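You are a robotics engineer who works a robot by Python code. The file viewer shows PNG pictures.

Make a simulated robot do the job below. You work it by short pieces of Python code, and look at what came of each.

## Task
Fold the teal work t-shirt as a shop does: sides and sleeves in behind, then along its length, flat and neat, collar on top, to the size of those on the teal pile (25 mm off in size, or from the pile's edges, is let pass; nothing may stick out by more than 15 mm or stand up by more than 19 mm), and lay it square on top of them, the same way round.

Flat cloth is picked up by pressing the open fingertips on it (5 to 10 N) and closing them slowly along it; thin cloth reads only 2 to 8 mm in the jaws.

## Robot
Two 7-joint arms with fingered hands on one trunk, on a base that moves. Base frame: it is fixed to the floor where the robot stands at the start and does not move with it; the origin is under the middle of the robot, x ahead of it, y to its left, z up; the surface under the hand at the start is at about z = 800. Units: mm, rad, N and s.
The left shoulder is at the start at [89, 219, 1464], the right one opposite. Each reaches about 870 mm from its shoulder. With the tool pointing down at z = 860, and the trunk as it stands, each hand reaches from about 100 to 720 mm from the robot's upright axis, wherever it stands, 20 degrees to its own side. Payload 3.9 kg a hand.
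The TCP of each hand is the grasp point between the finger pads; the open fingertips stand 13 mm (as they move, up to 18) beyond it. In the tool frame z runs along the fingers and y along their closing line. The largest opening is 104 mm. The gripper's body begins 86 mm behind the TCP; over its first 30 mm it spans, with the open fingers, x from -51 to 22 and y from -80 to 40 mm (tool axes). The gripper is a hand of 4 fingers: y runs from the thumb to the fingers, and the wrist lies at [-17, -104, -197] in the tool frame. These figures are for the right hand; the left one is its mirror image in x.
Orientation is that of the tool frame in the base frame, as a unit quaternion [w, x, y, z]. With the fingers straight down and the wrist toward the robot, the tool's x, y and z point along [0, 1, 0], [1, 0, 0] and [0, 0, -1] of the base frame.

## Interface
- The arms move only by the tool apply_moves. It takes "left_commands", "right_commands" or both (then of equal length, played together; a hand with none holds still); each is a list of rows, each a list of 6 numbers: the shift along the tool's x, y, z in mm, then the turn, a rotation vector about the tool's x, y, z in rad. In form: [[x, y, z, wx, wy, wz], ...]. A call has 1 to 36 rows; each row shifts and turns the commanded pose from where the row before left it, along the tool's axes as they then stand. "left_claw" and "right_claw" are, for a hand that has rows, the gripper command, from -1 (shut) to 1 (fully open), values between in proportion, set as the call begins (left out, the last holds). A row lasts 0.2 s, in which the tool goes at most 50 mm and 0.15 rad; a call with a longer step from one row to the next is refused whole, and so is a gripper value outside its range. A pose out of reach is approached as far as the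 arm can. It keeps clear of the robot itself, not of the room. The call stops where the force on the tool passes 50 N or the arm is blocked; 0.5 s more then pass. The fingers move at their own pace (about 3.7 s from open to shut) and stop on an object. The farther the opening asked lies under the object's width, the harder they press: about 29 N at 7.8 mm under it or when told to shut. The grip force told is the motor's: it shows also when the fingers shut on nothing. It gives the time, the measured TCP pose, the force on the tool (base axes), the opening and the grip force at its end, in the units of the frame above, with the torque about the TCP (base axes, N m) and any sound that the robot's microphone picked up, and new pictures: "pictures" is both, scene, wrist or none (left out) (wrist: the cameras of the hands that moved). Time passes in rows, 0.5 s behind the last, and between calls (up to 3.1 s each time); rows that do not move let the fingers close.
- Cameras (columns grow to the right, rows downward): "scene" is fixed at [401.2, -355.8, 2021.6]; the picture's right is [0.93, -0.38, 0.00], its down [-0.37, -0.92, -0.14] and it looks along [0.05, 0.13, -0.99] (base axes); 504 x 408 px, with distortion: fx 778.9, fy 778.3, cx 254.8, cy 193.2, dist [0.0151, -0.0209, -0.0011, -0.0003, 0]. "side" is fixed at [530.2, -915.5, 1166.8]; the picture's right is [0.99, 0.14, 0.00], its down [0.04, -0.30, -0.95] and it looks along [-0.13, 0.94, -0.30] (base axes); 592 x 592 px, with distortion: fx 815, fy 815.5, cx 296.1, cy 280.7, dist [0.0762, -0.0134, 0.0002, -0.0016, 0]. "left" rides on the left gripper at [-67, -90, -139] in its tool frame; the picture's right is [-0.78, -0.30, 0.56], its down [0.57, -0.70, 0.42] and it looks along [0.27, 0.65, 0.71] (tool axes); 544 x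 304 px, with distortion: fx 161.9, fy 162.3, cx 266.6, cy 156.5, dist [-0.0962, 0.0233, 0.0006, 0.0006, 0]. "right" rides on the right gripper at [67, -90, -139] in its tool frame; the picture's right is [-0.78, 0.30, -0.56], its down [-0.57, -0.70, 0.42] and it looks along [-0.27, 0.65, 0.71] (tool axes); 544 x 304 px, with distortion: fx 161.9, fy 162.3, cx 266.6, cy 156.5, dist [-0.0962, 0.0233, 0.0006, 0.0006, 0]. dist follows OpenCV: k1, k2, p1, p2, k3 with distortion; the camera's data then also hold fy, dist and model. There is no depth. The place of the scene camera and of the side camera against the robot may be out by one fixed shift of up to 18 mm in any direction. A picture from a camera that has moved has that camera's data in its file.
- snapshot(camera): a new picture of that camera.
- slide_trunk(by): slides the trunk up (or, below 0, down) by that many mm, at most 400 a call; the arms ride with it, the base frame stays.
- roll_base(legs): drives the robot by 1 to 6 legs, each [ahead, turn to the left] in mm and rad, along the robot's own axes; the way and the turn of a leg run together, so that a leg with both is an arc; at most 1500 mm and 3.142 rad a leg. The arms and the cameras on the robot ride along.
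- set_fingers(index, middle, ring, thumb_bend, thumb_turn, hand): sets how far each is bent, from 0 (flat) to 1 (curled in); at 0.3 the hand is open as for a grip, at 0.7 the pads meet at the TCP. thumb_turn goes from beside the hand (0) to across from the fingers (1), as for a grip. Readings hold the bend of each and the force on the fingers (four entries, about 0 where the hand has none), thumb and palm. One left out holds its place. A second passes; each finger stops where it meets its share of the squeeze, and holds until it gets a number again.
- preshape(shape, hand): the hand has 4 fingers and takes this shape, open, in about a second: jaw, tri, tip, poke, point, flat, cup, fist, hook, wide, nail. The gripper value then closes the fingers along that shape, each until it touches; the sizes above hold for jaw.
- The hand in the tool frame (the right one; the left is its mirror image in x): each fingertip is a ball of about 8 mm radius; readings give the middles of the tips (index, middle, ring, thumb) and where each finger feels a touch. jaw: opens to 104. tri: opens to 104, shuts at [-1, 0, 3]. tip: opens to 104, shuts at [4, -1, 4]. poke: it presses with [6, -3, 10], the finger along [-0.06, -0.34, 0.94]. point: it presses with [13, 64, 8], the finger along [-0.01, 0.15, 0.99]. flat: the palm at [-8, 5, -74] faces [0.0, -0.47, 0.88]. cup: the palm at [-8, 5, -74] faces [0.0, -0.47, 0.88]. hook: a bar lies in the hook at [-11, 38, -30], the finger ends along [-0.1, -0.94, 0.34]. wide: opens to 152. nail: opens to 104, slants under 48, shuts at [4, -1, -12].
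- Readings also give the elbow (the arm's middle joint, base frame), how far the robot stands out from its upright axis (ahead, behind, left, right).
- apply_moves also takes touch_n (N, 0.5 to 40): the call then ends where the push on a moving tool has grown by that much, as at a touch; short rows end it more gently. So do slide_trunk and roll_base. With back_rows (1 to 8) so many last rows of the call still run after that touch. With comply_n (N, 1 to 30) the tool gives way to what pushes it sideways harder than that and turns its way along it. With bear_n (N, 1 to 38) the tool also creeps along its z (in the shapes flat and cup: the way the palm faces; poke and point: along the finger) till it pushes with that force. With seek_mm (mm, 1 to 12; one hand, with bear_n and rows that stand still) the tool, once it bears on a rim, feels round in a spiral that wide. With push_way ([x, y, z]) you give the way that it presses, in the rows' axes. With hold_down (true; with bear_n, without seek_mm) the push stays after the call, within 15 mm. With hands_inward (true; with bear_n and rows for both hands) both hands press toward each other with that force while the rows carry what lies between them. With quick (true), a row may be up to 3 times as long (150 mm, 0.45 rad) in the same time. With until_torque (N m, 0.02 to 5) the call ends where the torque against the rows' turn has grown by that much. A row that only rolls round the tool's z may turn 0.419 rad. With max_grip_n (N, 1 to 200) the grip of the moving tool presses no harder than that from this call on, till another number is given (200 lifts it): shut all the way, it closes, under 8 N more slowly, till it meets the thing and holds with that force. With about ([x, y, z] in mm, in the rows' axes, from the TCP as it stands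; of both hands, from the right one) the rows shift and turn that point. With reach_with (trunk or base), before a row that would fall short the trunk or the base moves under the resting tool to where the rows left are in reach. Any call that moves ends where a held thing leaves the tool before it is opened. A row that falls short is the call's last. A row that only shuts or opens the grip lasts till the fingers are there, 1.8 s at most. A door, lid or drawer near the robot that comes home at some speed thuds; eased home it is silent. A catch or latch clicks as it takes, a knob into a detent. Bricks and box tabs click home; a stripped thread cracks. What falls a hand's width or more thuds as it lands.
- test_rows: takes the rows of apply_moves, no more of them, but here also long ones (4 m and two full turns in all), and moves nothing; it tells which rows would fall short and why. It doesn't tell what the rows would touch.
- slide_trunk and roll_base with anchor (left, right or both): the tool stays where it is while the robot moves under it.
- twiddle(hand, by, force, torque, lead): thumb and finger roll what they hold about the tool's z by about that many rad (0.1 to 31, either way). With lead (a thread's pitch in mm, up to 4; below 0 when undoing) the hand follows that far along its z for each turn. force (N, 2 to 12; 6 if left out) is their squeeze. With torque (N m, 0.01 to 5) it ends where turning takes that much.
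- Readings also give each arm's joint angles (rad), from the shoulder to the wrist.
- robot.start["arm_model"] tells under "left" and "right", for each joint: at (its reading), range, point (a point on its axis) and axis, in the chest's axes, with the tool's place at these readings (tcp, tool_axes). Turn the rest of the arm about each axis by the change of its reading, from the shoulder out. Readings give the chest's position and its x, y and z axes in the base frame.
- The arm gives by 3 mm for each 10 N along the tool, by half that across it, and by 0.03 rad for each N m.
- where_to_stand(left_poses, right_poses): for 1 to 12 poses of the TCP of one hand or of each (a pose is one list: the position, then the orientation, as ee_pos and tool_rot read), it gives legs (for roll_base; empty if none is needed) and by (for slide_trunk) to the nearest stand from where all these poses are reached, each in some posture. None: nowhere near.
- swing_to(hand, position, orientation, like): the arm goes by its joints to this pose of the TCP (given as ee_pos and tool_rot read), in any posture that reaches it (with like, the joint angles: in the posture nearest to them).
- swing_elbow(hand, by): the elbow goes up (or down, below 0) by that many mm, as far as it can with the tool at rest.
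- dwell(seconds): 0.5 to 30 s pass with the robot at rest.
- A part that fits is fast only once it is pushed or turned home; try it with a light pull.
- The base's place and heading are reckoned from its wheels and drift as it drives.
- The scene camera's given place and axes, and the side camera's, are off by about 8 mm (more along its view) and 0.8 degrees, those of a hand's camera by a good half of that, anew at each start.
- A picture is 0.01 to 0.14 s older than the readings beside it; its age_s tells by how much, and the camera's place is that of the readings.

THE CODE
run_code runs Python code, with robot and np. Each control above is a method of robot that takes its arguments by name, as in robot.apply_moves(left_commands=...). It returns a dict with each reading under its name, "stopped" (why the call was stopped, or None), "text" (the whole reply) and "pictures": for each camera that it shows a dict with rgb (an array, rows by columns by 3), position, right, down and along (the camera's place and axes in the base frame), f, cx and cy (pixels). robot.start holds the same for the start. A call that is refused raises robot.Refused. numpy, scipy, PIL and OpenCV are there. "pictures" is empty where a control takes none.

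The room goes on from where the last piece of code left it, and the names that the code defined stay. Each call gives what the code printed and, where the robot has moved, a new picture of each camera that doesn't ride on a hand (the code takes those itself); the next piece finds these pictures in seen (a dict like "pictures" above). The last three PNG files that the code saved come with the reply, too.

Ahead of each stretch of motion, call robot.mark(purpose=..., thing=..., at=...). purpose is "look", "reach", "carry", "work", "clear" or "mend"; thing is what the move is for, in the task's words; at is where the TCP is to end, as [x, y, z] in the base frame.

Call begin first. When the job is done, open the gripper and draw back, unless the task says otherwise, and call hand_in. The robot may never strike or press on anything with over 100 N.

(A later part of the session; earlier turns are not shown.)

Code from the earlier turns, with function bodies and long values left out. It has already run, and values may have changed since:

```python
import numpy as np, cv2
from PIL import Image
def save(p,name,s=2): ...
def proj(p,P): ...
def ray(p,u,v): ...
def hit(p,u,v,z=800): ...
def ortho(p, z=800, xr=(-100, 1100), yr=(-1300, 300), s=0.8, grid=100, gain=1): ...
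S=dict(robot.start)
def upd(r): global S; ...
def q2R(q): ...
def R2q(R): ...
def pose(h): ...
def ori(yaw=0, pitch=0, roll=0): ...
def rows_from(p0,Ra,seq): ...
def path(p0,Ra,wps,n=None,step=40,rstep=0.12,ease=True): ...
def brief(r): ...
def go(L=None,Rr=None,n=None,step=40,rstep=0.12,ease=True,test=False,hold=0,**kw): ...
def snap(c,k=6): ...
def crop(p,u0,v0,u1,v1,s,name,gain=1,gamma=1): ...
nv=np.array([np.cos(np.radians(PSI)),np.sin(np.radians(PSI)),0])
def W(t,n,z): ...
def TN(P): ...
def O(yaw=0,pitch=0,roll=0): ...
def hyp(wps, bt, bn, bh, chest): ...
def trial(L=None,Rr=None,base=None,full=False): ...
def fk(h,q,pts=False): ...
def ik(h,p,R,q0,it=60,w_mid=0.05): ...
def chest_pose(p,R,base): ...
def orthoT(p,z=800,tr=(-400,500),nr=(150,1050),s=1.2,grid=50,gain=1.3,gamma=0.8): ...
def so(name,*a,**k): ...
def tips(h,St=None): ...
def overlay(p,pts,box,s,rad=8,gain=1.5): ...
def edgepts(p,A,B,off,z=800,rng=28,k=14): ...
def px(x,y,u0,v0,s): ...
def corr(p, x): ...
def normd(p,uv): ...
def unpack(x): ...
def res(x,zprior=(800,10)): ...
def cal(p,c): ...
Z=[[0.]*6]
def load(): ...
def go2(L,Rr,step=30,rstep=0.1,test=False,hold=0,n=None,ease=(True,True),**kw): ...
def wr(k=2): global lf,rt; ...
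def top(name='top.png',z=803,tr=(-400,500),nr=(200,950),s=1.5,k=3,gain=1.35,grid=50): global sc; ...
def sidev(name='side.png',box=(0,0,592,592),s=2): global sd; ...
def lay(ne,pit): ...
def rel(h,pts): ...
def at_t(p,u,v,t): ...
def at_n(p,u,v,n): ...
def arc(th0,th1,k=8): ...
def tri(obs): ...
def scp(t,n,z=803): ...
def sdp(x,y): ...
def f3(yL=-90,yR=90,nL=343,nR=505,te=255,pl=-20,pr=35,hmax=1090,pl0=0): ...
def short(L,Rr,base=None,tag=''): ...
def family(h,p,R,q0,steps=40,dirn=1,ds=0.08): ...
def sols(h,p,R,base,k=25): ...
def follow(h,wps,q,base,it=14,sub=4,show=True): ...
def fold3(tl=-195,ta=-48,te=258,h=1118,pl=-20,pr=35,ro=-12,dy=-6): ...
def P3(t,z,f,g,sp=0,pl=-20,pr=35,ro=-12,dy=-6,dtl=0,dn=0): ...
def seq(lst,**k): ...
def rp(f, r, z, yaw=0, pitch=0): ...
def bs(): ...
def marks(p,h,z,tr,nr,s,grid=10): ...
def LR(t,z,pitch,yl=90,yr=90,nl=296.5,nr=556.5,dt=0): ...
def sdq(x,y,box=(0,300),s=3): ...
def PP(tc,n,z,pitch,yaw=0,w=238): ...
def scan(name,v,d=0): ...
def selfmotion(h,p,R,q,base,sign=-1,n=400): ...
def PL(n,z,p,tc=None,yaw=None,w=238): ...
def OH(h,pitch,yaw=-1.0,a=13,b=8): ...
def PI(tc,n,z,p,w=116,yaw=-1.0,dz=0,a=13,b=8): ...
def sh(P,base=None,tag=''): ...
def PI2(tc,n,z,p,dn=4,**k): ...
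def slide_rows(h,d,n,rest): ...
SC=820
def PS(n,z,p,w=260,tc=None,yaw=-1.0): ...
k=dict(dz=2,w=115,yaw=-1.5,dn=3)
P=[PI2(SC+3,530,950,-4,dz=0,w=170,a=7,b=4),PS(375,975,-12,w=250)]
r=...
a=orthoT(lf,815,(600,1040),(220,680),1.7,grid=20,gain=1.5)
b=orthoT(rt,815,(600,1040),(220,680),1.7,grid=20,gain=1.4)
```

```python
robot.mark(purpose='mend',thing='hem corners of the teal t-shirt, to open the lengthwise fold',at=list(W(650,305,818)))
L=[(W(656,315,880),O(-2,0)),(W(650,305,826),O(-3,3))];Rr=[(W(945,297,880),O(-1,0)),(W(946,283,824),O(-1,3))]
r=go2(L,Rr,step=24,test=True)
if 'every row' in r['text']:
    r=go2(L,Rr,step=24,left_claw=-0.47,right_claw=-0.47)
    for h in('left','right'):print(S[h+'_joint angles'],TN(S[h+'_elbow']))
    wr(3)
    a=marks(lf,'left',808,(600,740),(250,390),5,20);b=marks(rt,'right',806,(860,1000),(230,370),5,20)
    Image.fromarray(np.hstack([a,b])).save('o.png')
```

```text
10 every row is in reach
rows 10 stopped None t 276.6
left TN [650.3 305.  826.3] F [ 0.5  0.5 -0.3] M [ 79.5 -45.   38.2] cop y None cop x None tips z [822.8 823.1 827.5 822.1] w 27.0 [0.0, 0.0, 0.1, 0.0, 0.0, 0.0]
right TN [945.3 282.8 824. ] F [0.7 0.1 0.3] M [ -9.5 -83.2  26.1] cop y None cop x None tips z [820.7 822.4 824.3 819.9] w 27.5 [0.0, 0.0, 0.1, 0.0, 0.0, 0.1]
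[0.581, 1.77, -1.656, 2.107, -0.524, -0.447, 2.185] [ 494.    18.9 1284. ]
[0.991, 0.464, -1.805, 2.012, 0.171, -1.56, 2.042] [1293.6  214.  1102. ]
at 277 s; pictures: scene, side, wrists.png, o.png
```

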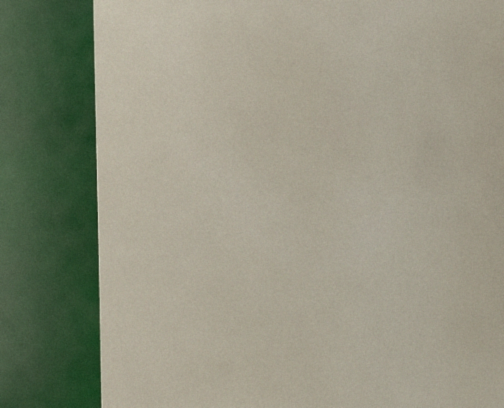

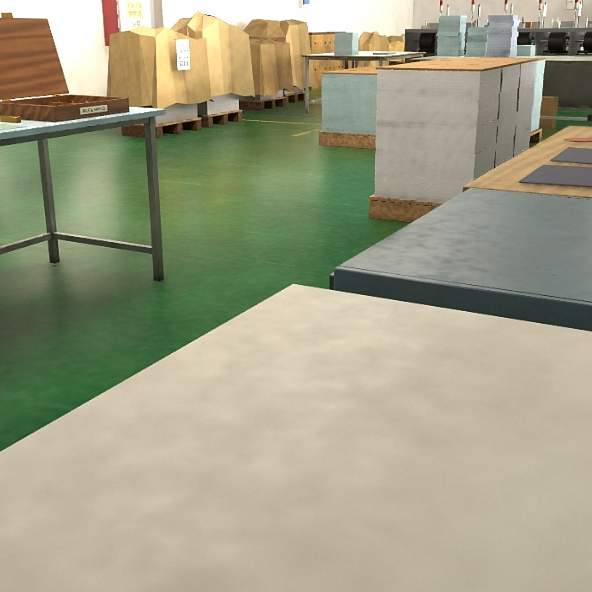

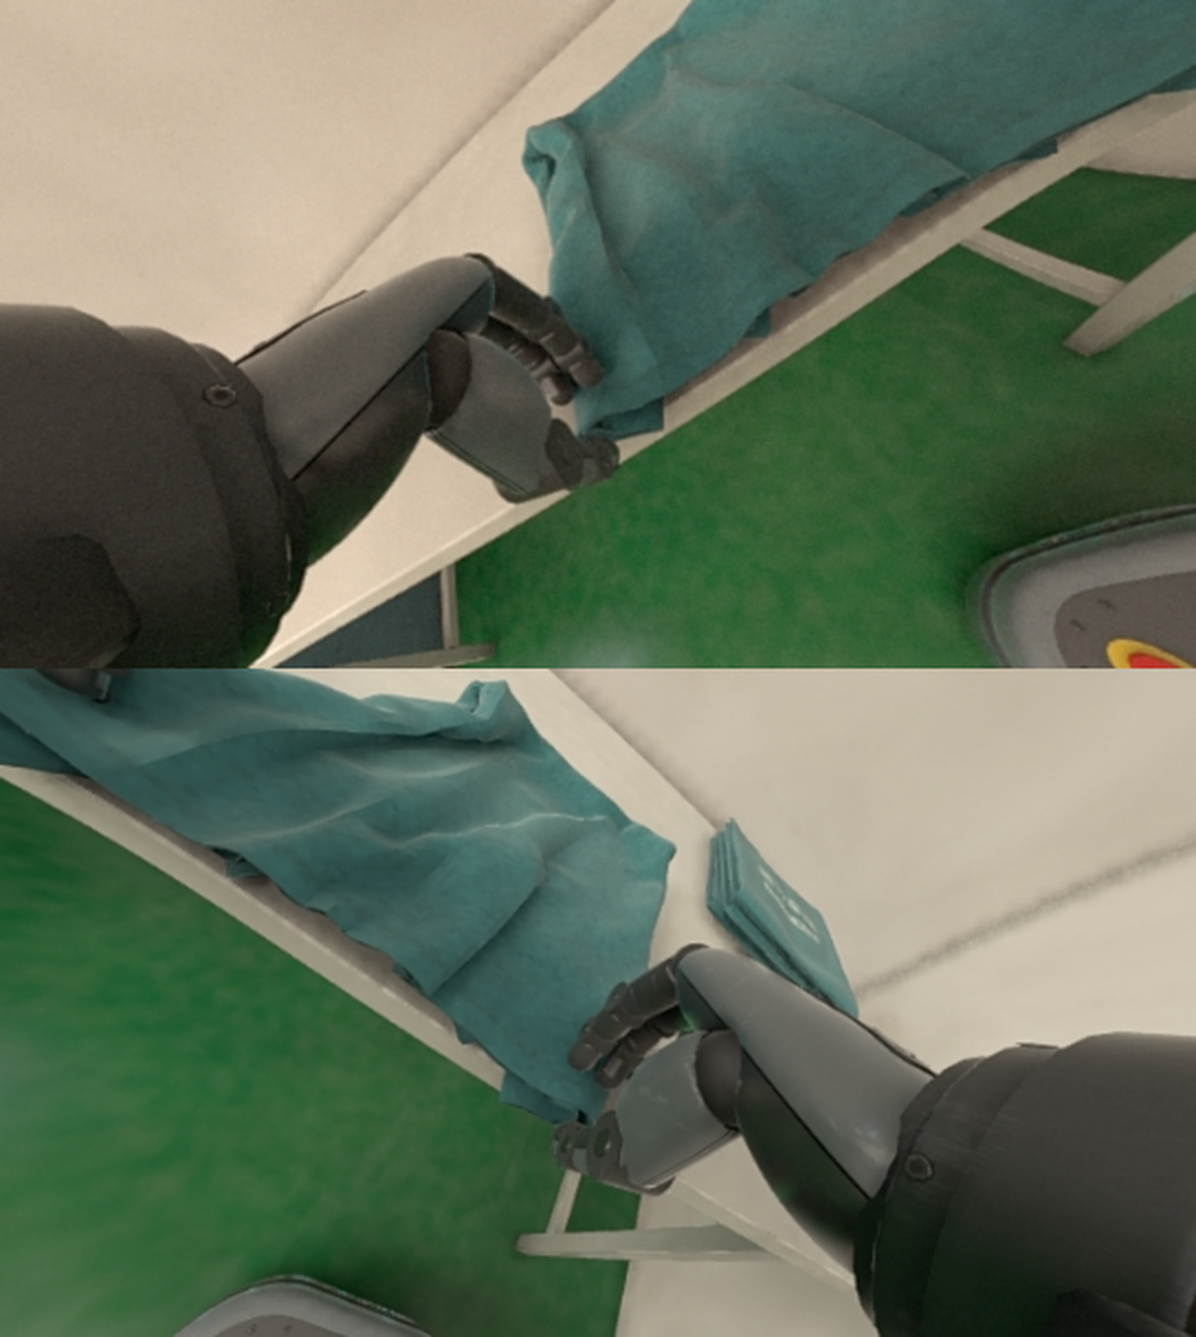

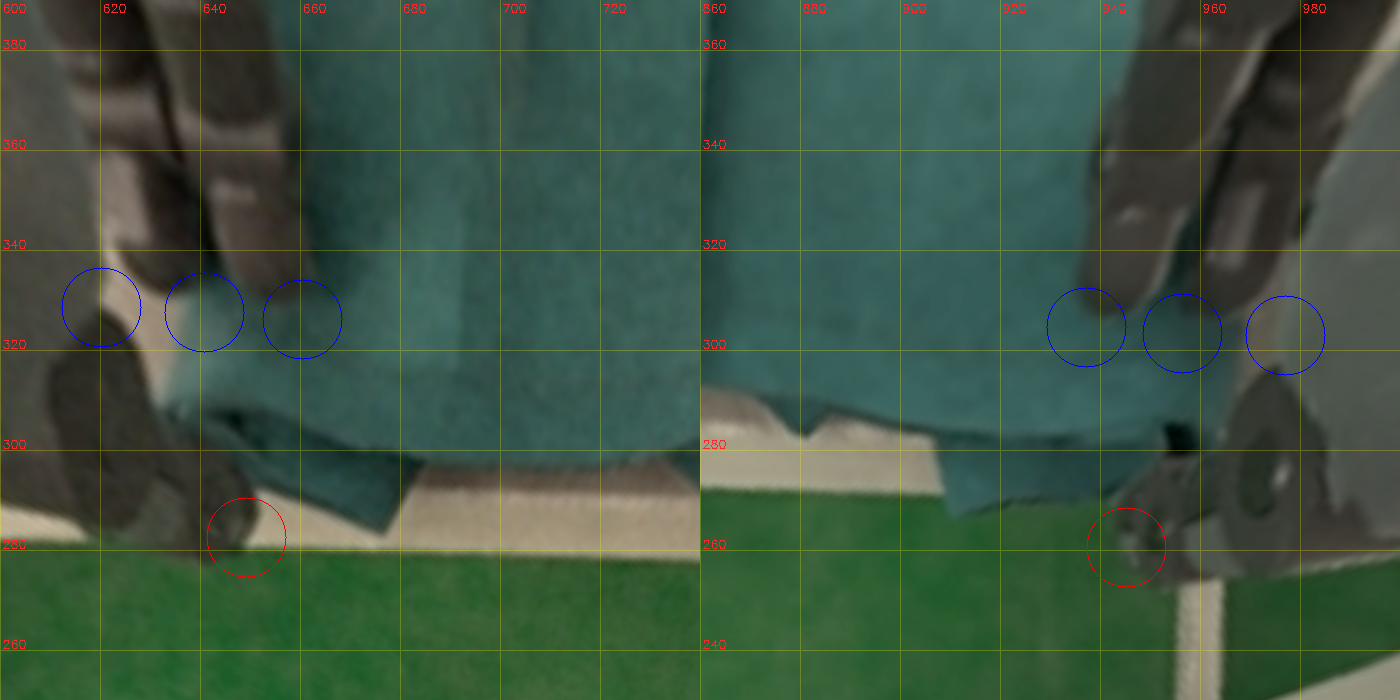

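```python
r=upd(robot.apply_moves(left_commands=[[0,0,3,0,0,0]]*2+Z*5,right_commands=[[0,0,3,0,0,0]]*2+Z*5,bear_n=5));print(r['stopped']);load()
if all(2<abs(S[h+'_contact_force'][2])<9 for h in('left','right')):
    d=nv*8
    r=upd(robot.apply_moves(left_commands=slide_rows('left',d,4,3),right_commands=slide_rows('right',d,4,3),left_claw=-1,right_claw=-1,bear_n=5));print(r['stopped']);load()
    robot.mark(purpose='mend',thing='teal t-shirt: open the lengthwise fold',at=list(W(645,375,890)))
    L=[(W(649,322,836),O(-2,3)),(W(643,378,892),O(-1,0))];Rr=[(W(947,300,834),O(-1,3)),(W(955,366,892),O(-1,0))]
    r=go2(L,Rr,step=20,test=True)
    if 'every row' in r['text']: r=go2(L,Rr,step=20)
wr(3)
a=orthoT(lf,808,(600,1040),(220,560),1.7,grid=20,gain=1.5);b=orthoT(rt,808,(600,1040),(220,560),1.7,grid=20,gain=1.4)
Image.fromarray(np.hstack([a,b])).save('o.png')
```

```text
None
left TN [649.9 305.4 817.8] F [ 0.5  0.3 -3.9] M [-28.3 -97.9  24.9] cop y 7.3 cop x -25.2 tips z [815.3 814.6 819.  813.5] w 28.2 [0.0, 0.1, 0.0, 0.0, 0.0, 0.0]
right TN [945.6 283.  812.1] F [-0.5  0.5 -5.5] M [-194.4  -36.6   58.2] cop y 35.5 cop x -6.7 tips z [809.2 809.7 812.5 807.9] w 28.5 [0.0, 0.0, 0.0, 0.0, 0.0, 0.0]
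None
left TN [650.8 314.9 818.8] F [ 0.3  1.4 -6. ] M [-21.1 -78.9  15.4] cop y 3.5 cop x -13.1 tips z [814.9 813.2 817.7 814.1] w 0.0 [0.1, 0.0, 0.0, 0.0, 0.0, 0.0]
right TN [945.7 291.3 813.3] F [ 0.9  0.5 -3.7] M [ -71.5 -136.7   63.2] cop y 19.4 cop x -37.1 tips z [808.6 808.7 812.6 808.2] w 0.0 [0.0, 0.0, 0.0, 0.0, 0.0, 0.1]
8 every row is in reach
rows 8 stopped None t 283.0
left TN [642.4 376.7 888.9] F [ 0.2  0.1 -0.2] M [ 43.3 -26.8  20.1] cop y None cop x None tips z [884.9 883.4 887.7 886.3] w 0.0 [0.1, 0.0, 0.0, 0.1, 0.1, 0.0]
right TN [955.4 366.2 889.9] F [ 0.7 -0.1  0.7] M [-44.5 -90.2  19.9] cop y None cop x None tips z [887.2 883.4 889.2 890. ] w 0.0 [0.0, 0.1, 0.0, 0.0, 0.0, 0.0]
at 284 s; pictures: scene, side, wrists.png, o.png
```

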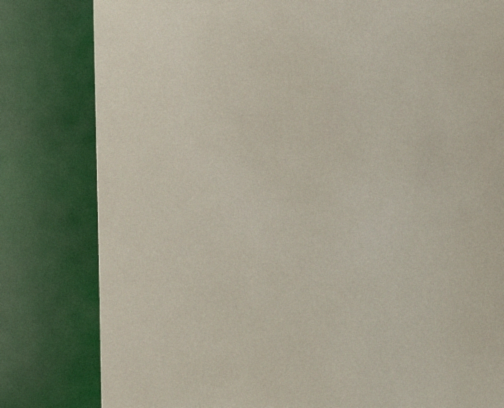

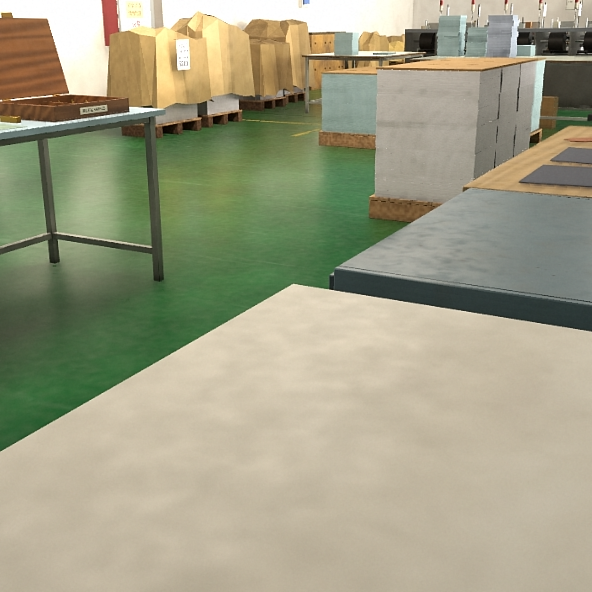

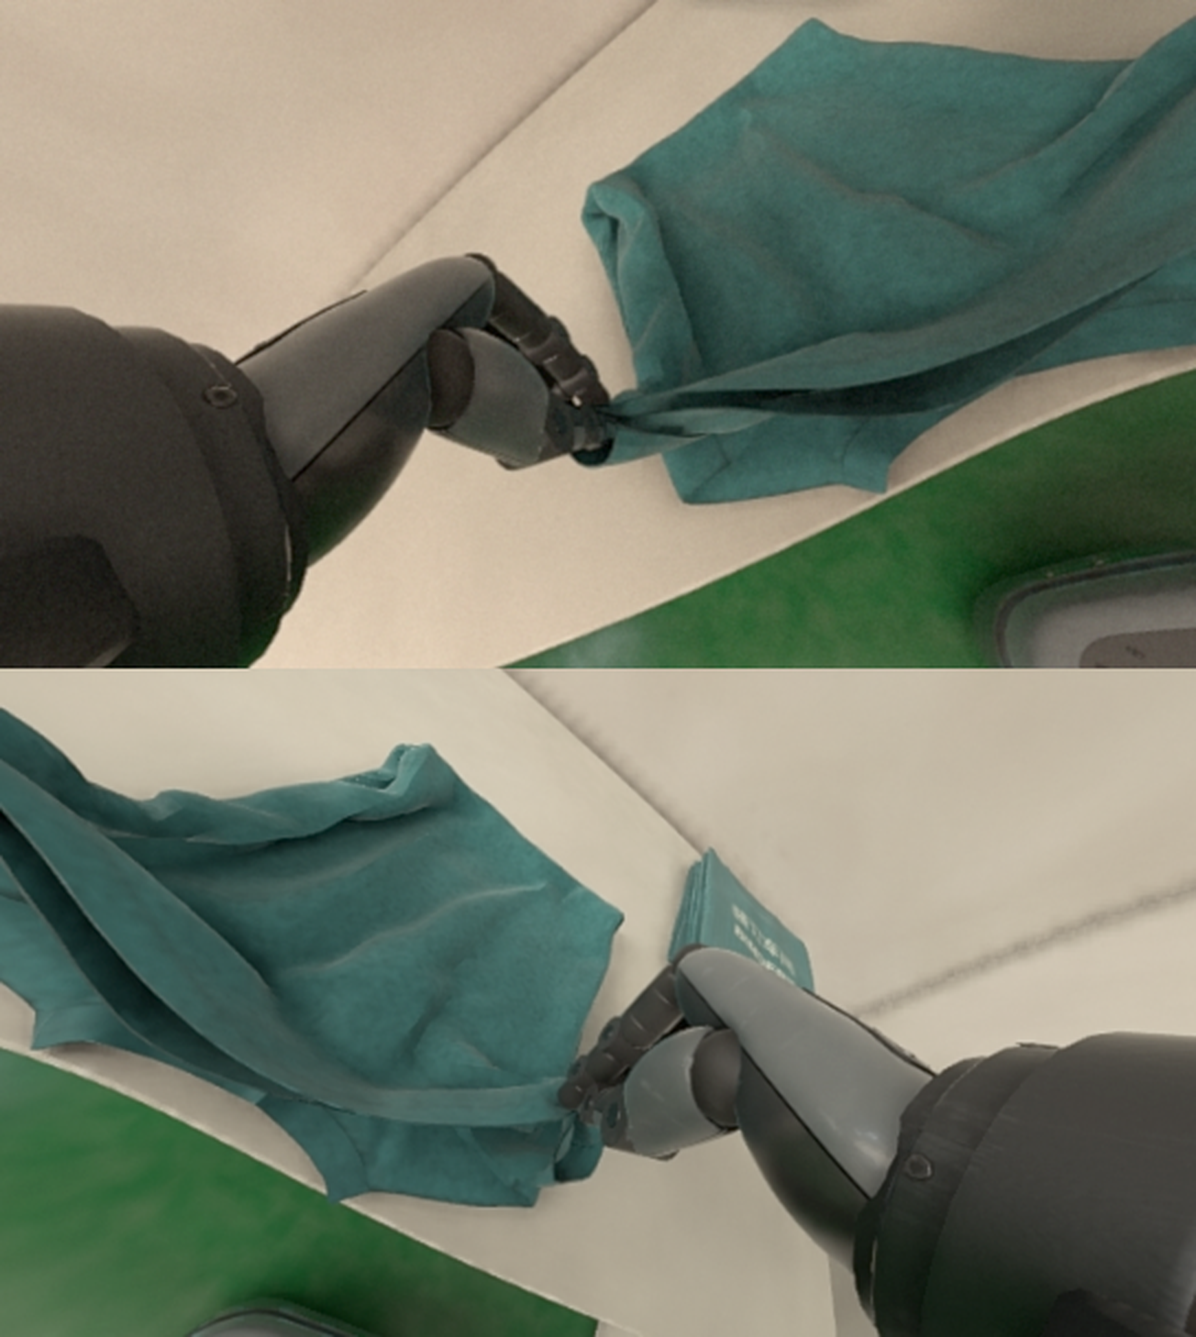

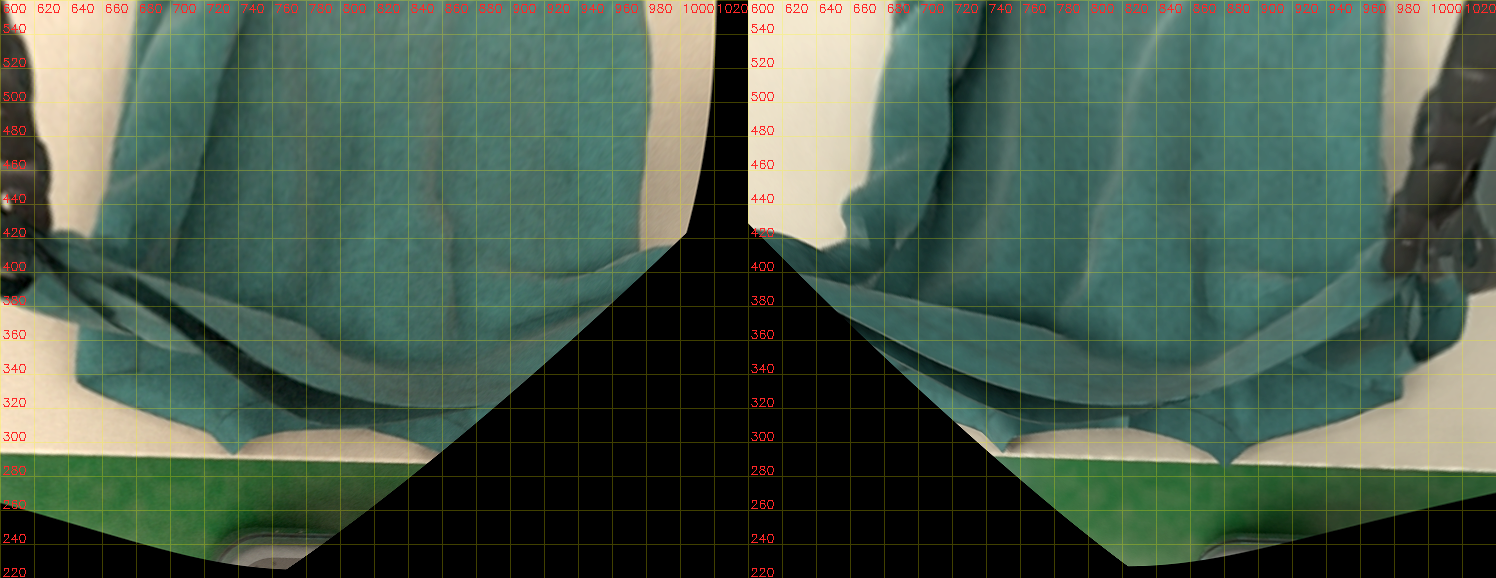

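```python
robot.mark(purpose='mend',thing='teal t-shirt: open the lengthwise fold',at=list(W(795,955,835)))
P=[PS(450,955,0,w=338,tc=797),PS(530,1000,0,w=346,tc=793)]
r=go2([p[0] for p in P],[p[1] for p in P],step=22,test=True)
if 'every row' in r['text']:
    r=go2([p[0] for p in P],[p[1] for p in P],step=22)
    wr(2)
    r=upd(robot.roll_base(legs=[[330,0]]));print(r['stopped']);load();bs()
    for h in('left','right'):print(S[h+'_joint angles'],TN(S[h+'_elbow']))
    old=np.array(Image.open('wrists.png'));wr(2);new=np.array(Image.open('wrists.png'))
    Image.fromarray(old).save('before.png')
```

```text
11 every row is in reach
rows 11 stopped None t 286.2
left TN [ 614.4  533.2 1000.8] F [0.3 0.1 0.2] M [ 22.4 -83.1  39.9] cop y None cop x None tips z [996.8 995.4 999.8 998.1] w 0.0 [0.0, 0.0, 0.1, 0.0, 0.1, 0.0]
right TN [960.5 526.7 998.9] F [0.7 0.2 0.5] M [  0.5 -85.3  30.5] cop y None cop x None tips z [996.5 992.2 998.  998.7] w 0.0 [0.0, 0.0, 0.0, 0.0, 0.1, 0.0]
None
left TN [623.7 861.7 998.4] F [ 0.1  0.5 -0. ] M [108.7 -51.3  40.5] cop y None cop x None tips z [994.4 993.  997.4 995.7] w 0.0 [0.0, 0.0, 0.0, 0.1, 0.0, 0.0]
right TN [969.7 854.9 997.2] F [1.2 0.5 0.5] M [  55.  -137.5   51.6] cop y None cop x None tips z [994.8 990.5 996.3 997. ] w 0.0 [0.0, 0.1, 0.0, 0.1, 0.1, 0.1]
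base t,n [1010.   222.2] heading -1.5 chest 1245.7
[1.286, 1.583, -1.611, 1.817, 1.187, -0.611, 0.808] [ 527.   429.4 1309.1]
[1.335, 0.548, -1.375, 1.621, 0.775, -1.302, 1.461] [1294.9  582.7 1214.9]
at 290 s; pictures: scene, side, wrists.png, before.png
```

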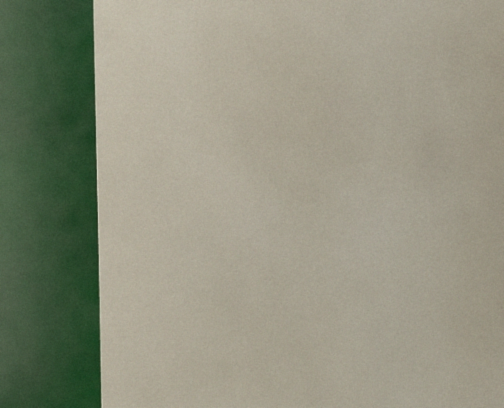

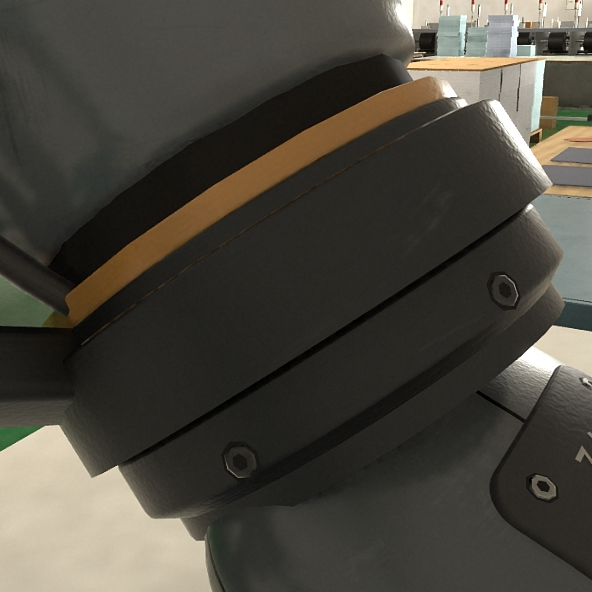

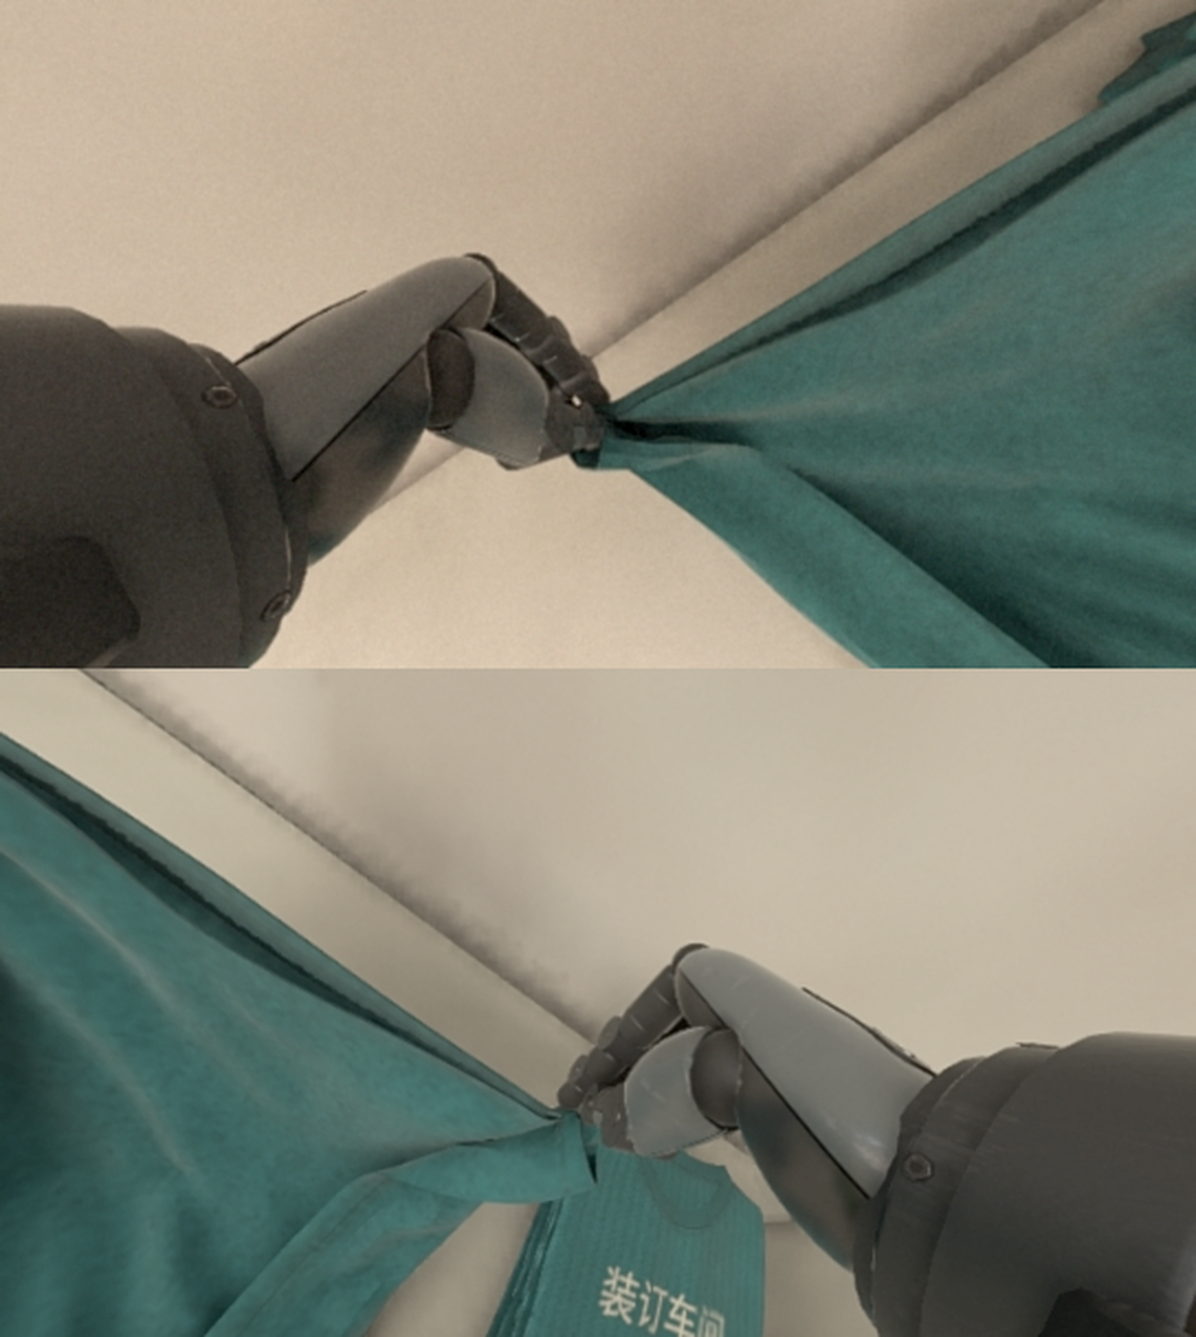

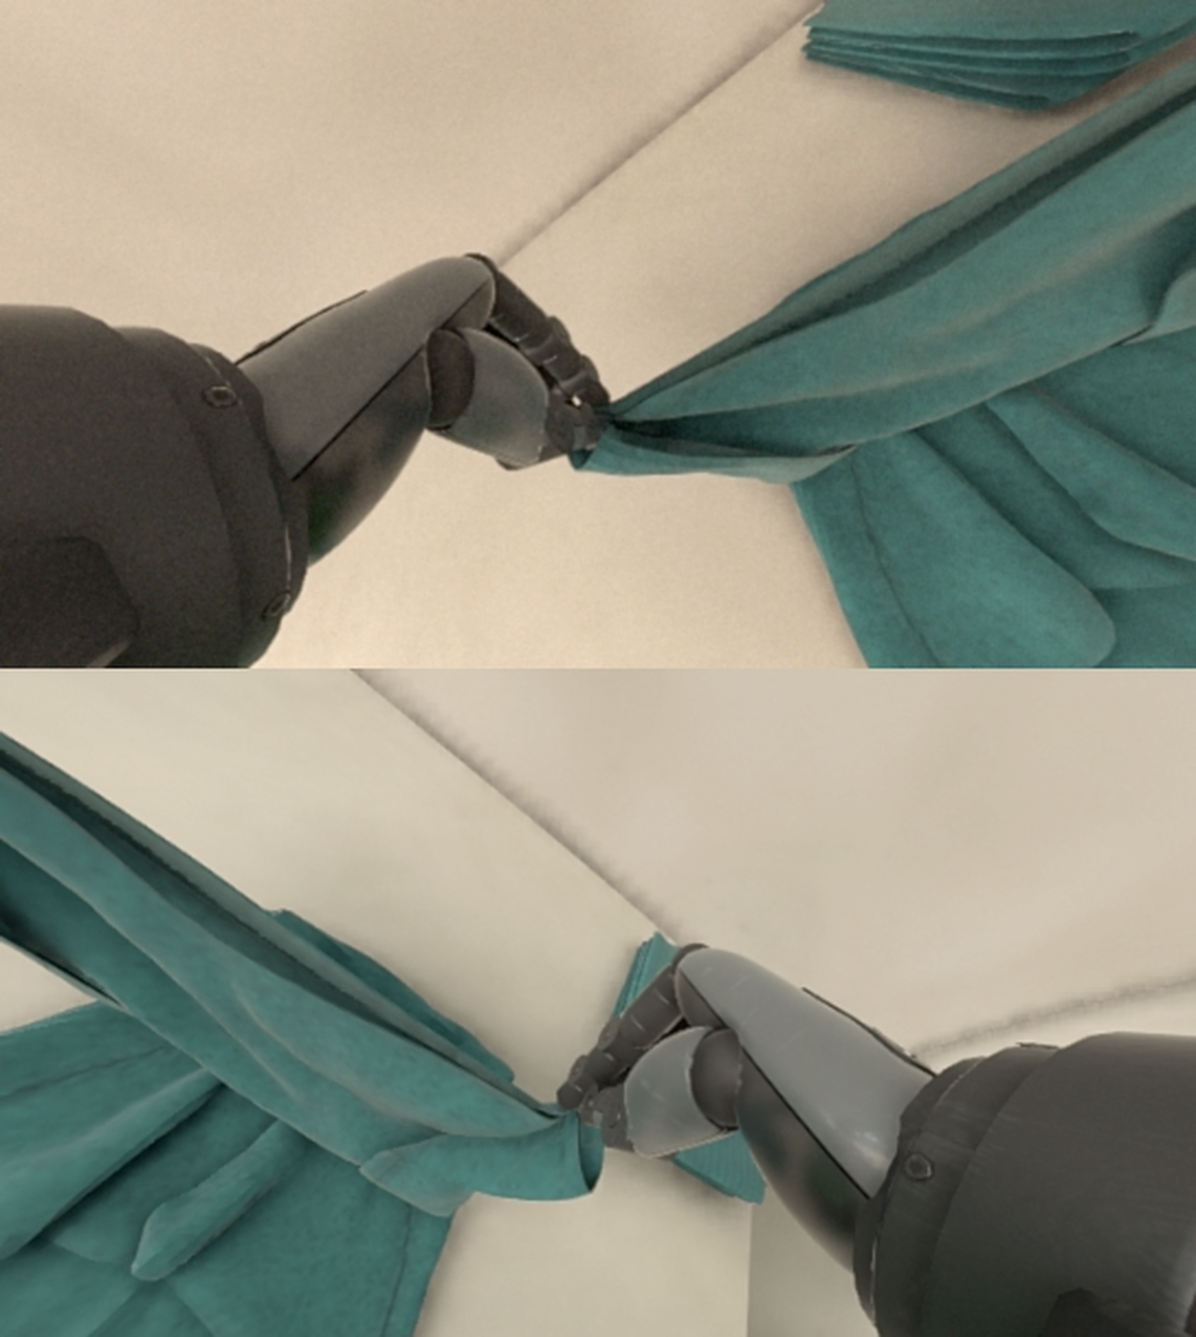

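```python
robot.mark(purpose='mend',thing='teal t-shirt: open the lengthwise fold',at=list(W(790,970,828)))
P=[PS(895,945,0,w=346,tc=794),PS(925,900,0,w=346,tc=792)]
r=go2([p[0] for p in P],[p[1] for p in P],step=24,test=True)
if 'every row' in r['text']:
    r=go2([p[0] for p in P],[p[1] for p in P],step=24)
    r=upd(robot.roll_base(legs=[[42,0]]));print(r['stopped']);load();bs()
    P=[PS(972,860,0,w=346,tc=789),PS(972,832,0,w=346,tc=788)]
    r=go2([p[0] for p in P],[p[1] for p in P],step=20,test=True)
    wr(2)
    a=orthoT(lf,803,(560,1100),(700,1080),1.4,grid=20,gain=1.5);b=orthoT(rt,803,(560,1100),(700,1080),1.4,grid=20,gain=1.4)
    Image.fromarray(np.hstack([a,b])).save('o.png')
```

```text
7 every row is in reach
rows 7 stopped None t 291.9
left TN [620.8 925.  901.7] F [ 0.  -0.  -0.1] M [ 58.4 -43.3  40.2] cop y None cop x None tips z [897.7 896.3 900.7 899. ] w 0.0 [0.0, 0.0, 0.1, 0.0, 0.1, 0.1]
right TN [966.8 918.5 902.1] F [1.  0.1 0.6] M [ -19.5 -110.1   30. ] cop y None cop x None tips z [899.7 895.5 901.3 901.9] w 0.0 [0.0, 0.0, 0.1, 0.0, 0.0, 0.0]
None
left TN [622.1 970.3 899.3] F [0.3 0.6 0.7] M [ 72.4 -91.2  40.5] cop y None cop x None tips z [895.3 893.9 898.3 896.6] w 0.0 [0.1, 0.0, 0.0, 0.0, 0.1, 0.0]
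right TN [967.9 964.3 899.1] F [1.  0.1 1.1] M [ -41.7 -112.4   40.3] cop y -38.0 cop x 102.2 tips z [896.7 892.5 898.3 898.9] w 0.0 [0.0, 0.0, 0.0, 0.0, 0.0, 0.0]
base t,n [1004.5  259.7] heading -1.6 chest 1246.0
6 every row is in reach
at 295 s; pictures: scene, side, wrists.png, o.png
```

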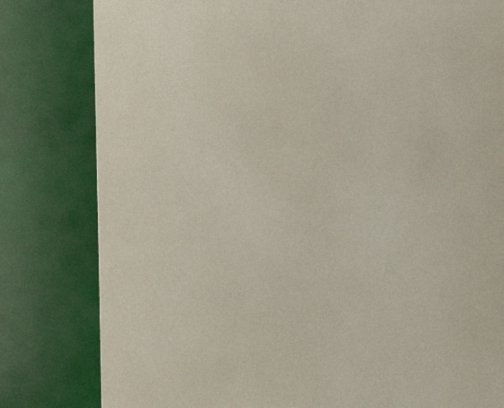

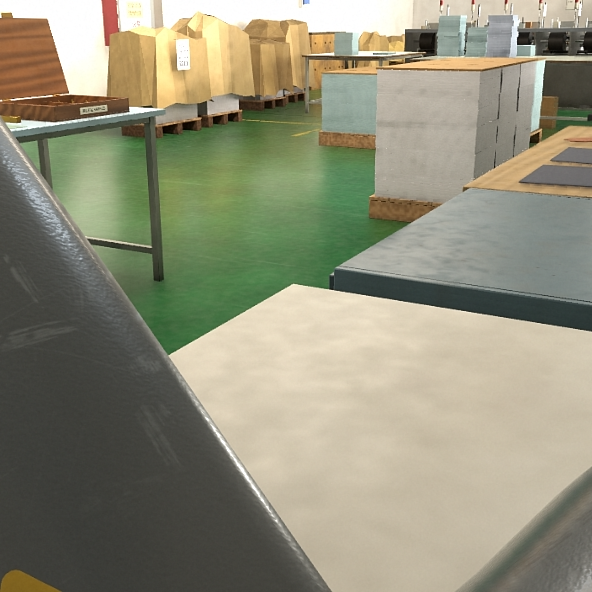

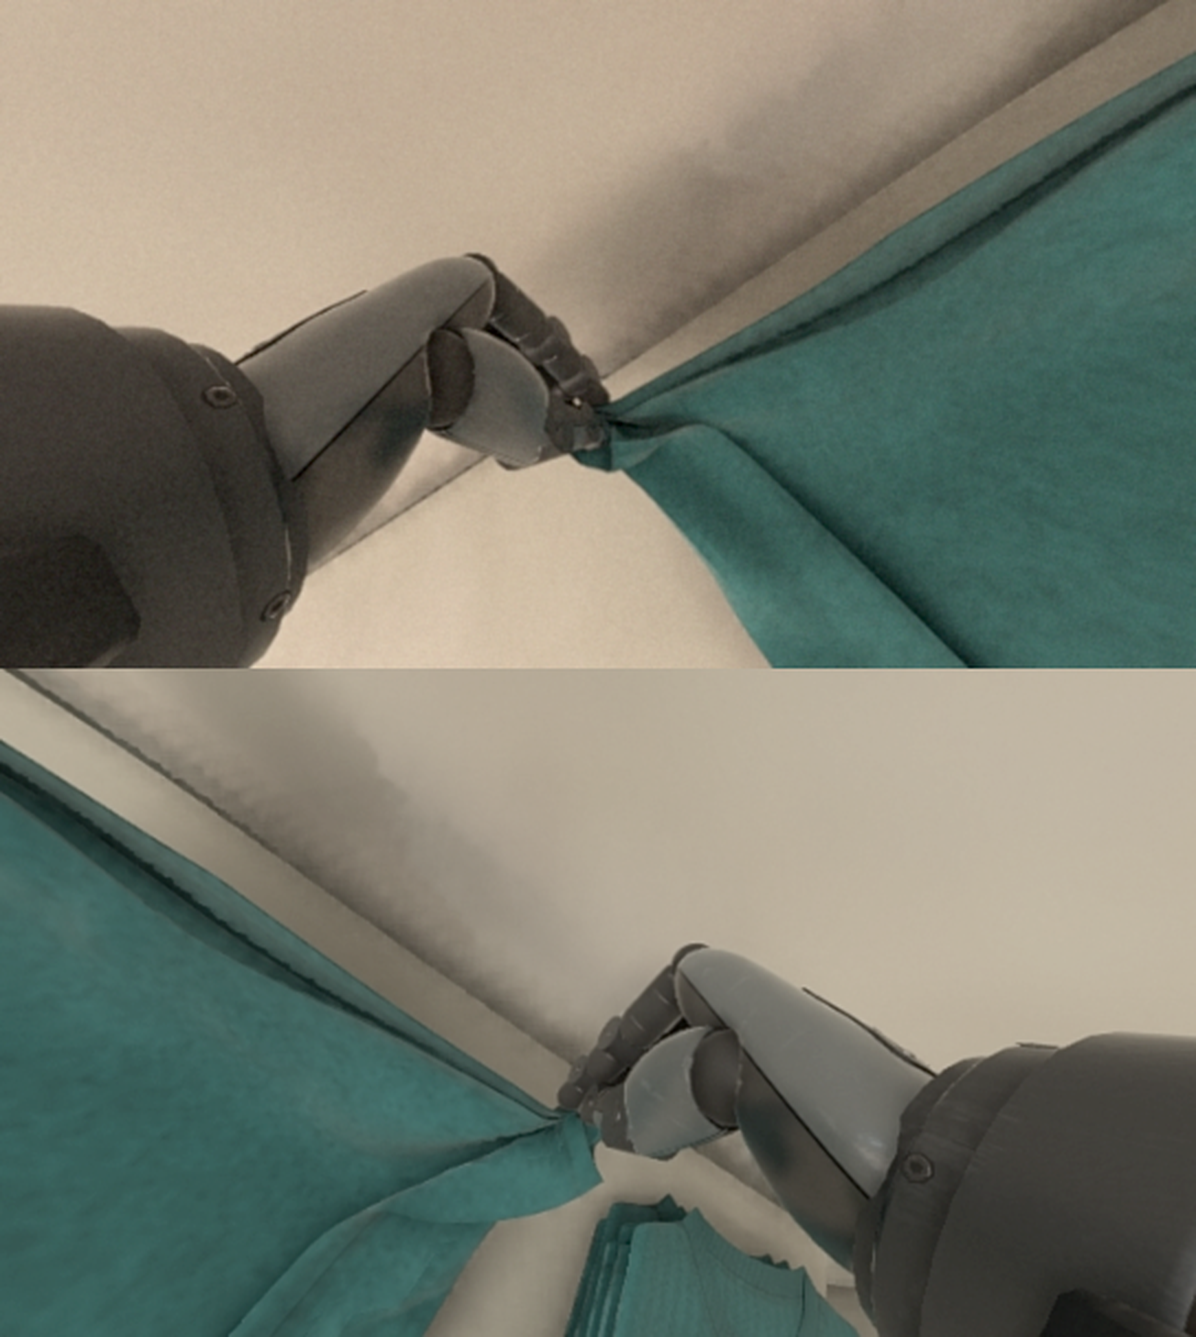

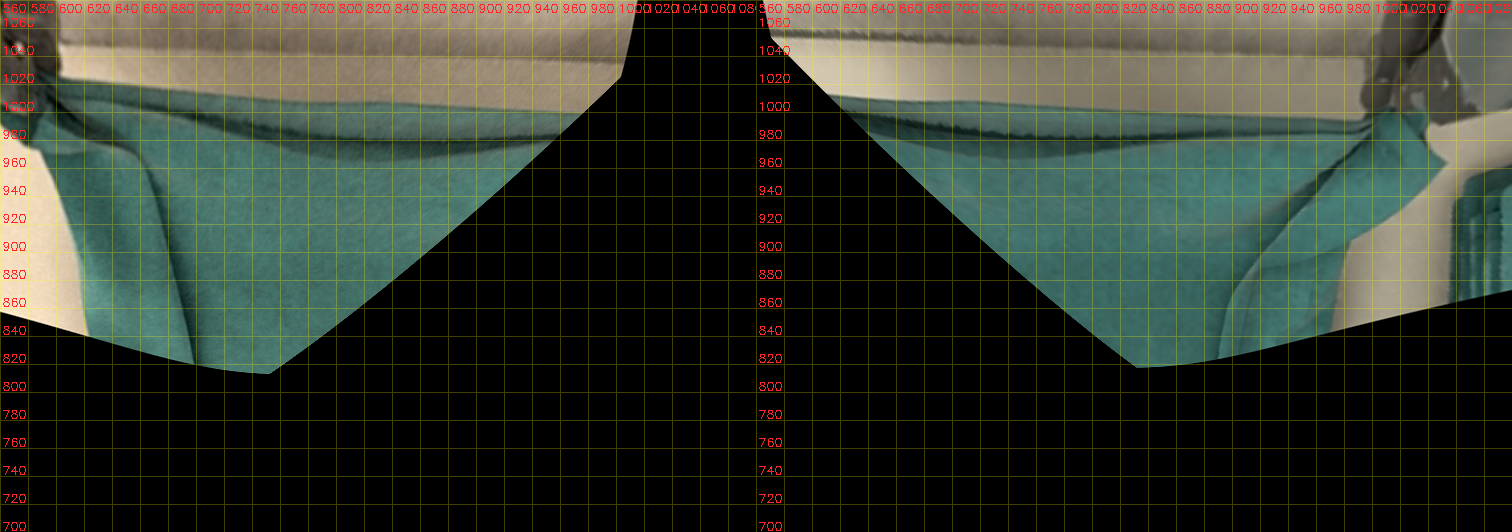

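```python
import inspect
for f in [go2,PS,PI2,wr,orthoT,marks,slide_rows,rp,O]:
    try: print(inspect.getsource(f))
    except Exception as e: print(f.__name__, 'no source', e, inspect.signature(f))
print(TN(pose('left')[0]),TN(pose('right')[0]))
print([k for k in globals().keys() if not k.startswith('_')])
wr(2)
```

```text
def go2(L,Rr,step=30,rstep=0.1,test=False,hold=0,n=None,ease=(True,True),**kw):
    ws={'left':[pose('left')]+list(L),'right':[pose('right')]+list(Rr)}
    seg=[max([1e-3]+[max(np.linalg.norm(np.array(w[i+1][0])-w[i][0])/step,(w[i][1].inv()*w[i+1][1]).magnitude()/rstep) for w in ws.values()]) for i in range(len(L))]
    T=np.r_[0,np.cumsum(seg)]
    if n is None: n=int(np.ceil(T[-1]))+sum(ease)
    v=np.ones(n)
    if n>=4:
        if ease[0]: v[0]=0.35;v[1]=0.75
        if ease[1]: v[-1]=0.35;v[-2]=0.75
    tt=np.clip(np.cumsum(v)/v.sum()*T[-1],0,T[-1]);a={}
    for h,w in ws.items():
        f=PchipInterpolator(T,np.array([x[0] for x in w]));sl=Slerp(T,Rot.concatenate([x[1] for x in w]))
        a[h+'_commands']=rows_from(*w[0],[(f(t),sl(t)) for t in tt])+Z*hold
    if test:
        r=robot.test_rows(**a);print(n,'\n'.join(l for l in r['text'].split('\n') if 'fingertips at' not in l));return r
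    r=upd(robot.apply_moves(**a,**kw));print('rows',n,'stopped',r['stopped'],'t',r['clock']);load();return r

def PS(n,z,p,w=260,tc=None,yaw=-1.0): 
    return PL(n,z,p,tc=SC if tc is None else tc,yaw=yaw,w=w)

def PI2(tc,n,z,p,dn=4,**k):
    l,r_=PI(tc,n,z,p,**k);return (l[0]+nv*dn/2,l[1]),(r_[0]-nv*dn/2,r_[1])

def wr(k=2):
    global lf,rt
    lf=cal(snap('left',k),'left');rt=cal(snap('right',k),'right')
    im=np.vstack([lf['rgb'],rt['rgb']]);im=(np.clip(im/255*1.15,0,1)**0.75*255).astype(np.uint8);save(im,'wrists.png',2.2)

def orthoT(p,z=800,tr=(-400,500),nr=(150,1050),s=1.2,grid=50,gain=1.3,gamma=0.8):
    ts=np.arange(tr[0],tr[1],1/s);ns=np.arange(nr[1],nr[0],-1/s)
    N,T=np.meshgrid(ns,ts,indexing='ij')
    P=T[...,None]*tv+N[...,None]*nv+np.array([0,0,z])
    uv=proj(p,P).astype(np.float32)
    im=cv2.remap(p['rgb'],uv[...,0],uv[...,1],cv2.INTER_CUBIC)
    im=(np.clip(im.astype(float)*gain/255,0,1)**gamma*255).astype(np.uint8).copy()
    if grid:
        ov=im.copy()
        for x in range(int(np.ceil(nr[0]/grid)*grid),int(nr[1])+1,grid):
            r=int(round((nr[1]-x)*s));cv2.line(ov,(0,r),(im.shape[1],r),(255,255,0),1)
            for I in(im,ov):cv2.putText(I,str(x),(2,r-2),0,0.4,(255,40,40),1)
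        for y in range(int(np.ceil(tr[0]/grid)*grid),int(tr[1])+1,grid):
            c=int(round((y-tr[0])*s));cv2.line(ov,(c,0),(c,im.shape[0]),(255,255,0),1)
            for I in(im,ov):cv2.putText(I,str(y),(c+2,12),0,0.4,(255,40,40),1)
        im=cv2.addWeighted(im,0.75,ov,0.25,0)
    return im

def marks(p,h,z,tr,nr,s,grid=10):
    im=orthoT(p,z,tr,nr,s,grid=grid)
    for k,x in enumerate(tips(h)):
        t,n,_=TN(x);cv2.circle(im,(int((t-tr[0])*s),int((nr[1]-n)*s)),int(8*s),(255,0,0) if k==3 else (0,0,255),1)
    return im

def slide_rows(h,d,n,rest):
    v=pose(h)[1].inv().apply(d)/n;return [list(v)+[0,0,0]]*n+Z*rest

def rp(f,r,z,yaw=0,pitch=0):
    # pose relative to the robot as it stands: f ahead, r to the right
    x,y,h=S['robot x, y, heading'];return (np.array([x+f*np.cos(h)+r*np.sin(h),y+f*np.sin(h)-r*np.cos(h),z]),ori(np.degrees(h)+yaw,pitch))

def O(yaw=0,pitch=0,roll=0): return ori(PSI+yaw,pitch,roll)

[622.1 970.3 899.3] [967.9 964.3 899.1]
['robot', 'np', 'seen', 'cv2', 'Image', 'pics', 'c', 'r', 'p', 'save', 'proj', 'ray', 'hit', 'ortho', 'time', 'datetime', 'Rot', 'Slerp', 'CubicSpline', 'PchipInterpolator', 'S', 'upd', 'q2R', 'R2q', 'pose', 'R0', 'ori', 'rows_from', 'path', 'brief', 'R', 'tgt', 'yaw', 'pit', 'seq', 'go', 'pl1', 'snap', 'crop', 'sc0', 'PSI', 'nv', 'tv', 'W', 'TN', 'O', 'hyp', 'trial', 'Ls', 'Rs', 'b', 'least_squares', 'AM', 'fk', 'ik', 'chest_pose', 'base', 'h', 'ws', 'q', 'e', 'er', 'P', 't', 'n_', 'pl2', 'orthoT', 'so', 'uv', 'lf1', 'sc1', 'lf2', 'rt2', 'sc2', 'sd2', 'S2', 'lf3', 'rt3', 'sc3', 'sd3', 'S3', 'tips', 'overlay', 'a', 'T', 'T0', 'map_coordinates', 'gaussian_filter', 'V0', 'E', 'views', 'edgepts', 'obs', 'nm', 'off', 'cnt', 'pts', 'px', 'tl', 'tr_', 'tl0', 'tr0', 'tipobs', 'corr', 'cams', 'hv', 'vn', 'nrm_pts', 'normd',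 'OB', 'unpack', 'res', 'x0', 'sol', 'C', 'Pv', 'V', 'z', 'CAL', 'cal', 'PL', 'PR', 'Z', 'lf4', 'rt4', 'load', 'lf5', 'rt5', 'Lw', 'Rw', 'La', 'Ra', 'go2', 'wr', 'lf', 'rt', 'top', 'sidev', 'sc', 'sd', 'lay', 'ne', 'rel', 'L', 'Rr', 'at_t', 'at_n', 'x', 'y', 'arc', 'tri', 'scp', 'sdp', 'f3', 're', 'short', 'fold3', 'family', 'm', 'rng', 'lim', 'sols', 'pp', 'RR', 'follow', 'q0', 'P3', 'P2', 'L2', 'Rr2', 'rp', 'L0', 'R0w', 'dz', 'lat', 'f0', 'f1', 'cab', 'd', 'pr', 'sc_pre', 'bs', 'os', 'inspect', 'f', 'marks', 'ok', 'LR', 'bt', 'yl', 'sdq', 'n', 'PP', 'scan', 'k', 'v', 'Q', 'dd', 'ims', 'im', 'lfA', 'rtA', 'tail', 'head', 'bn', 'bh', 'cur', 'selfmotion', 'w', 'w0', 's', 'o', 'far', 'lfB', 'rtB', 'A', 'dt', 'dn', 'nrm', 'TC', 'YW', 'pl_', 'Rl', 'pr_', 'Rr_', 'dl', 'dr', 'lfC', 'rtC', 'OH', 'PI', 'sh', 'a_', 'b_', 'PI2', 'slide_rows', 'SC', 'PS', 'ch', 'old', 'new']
at 295 s; pictures: wrists.png
```

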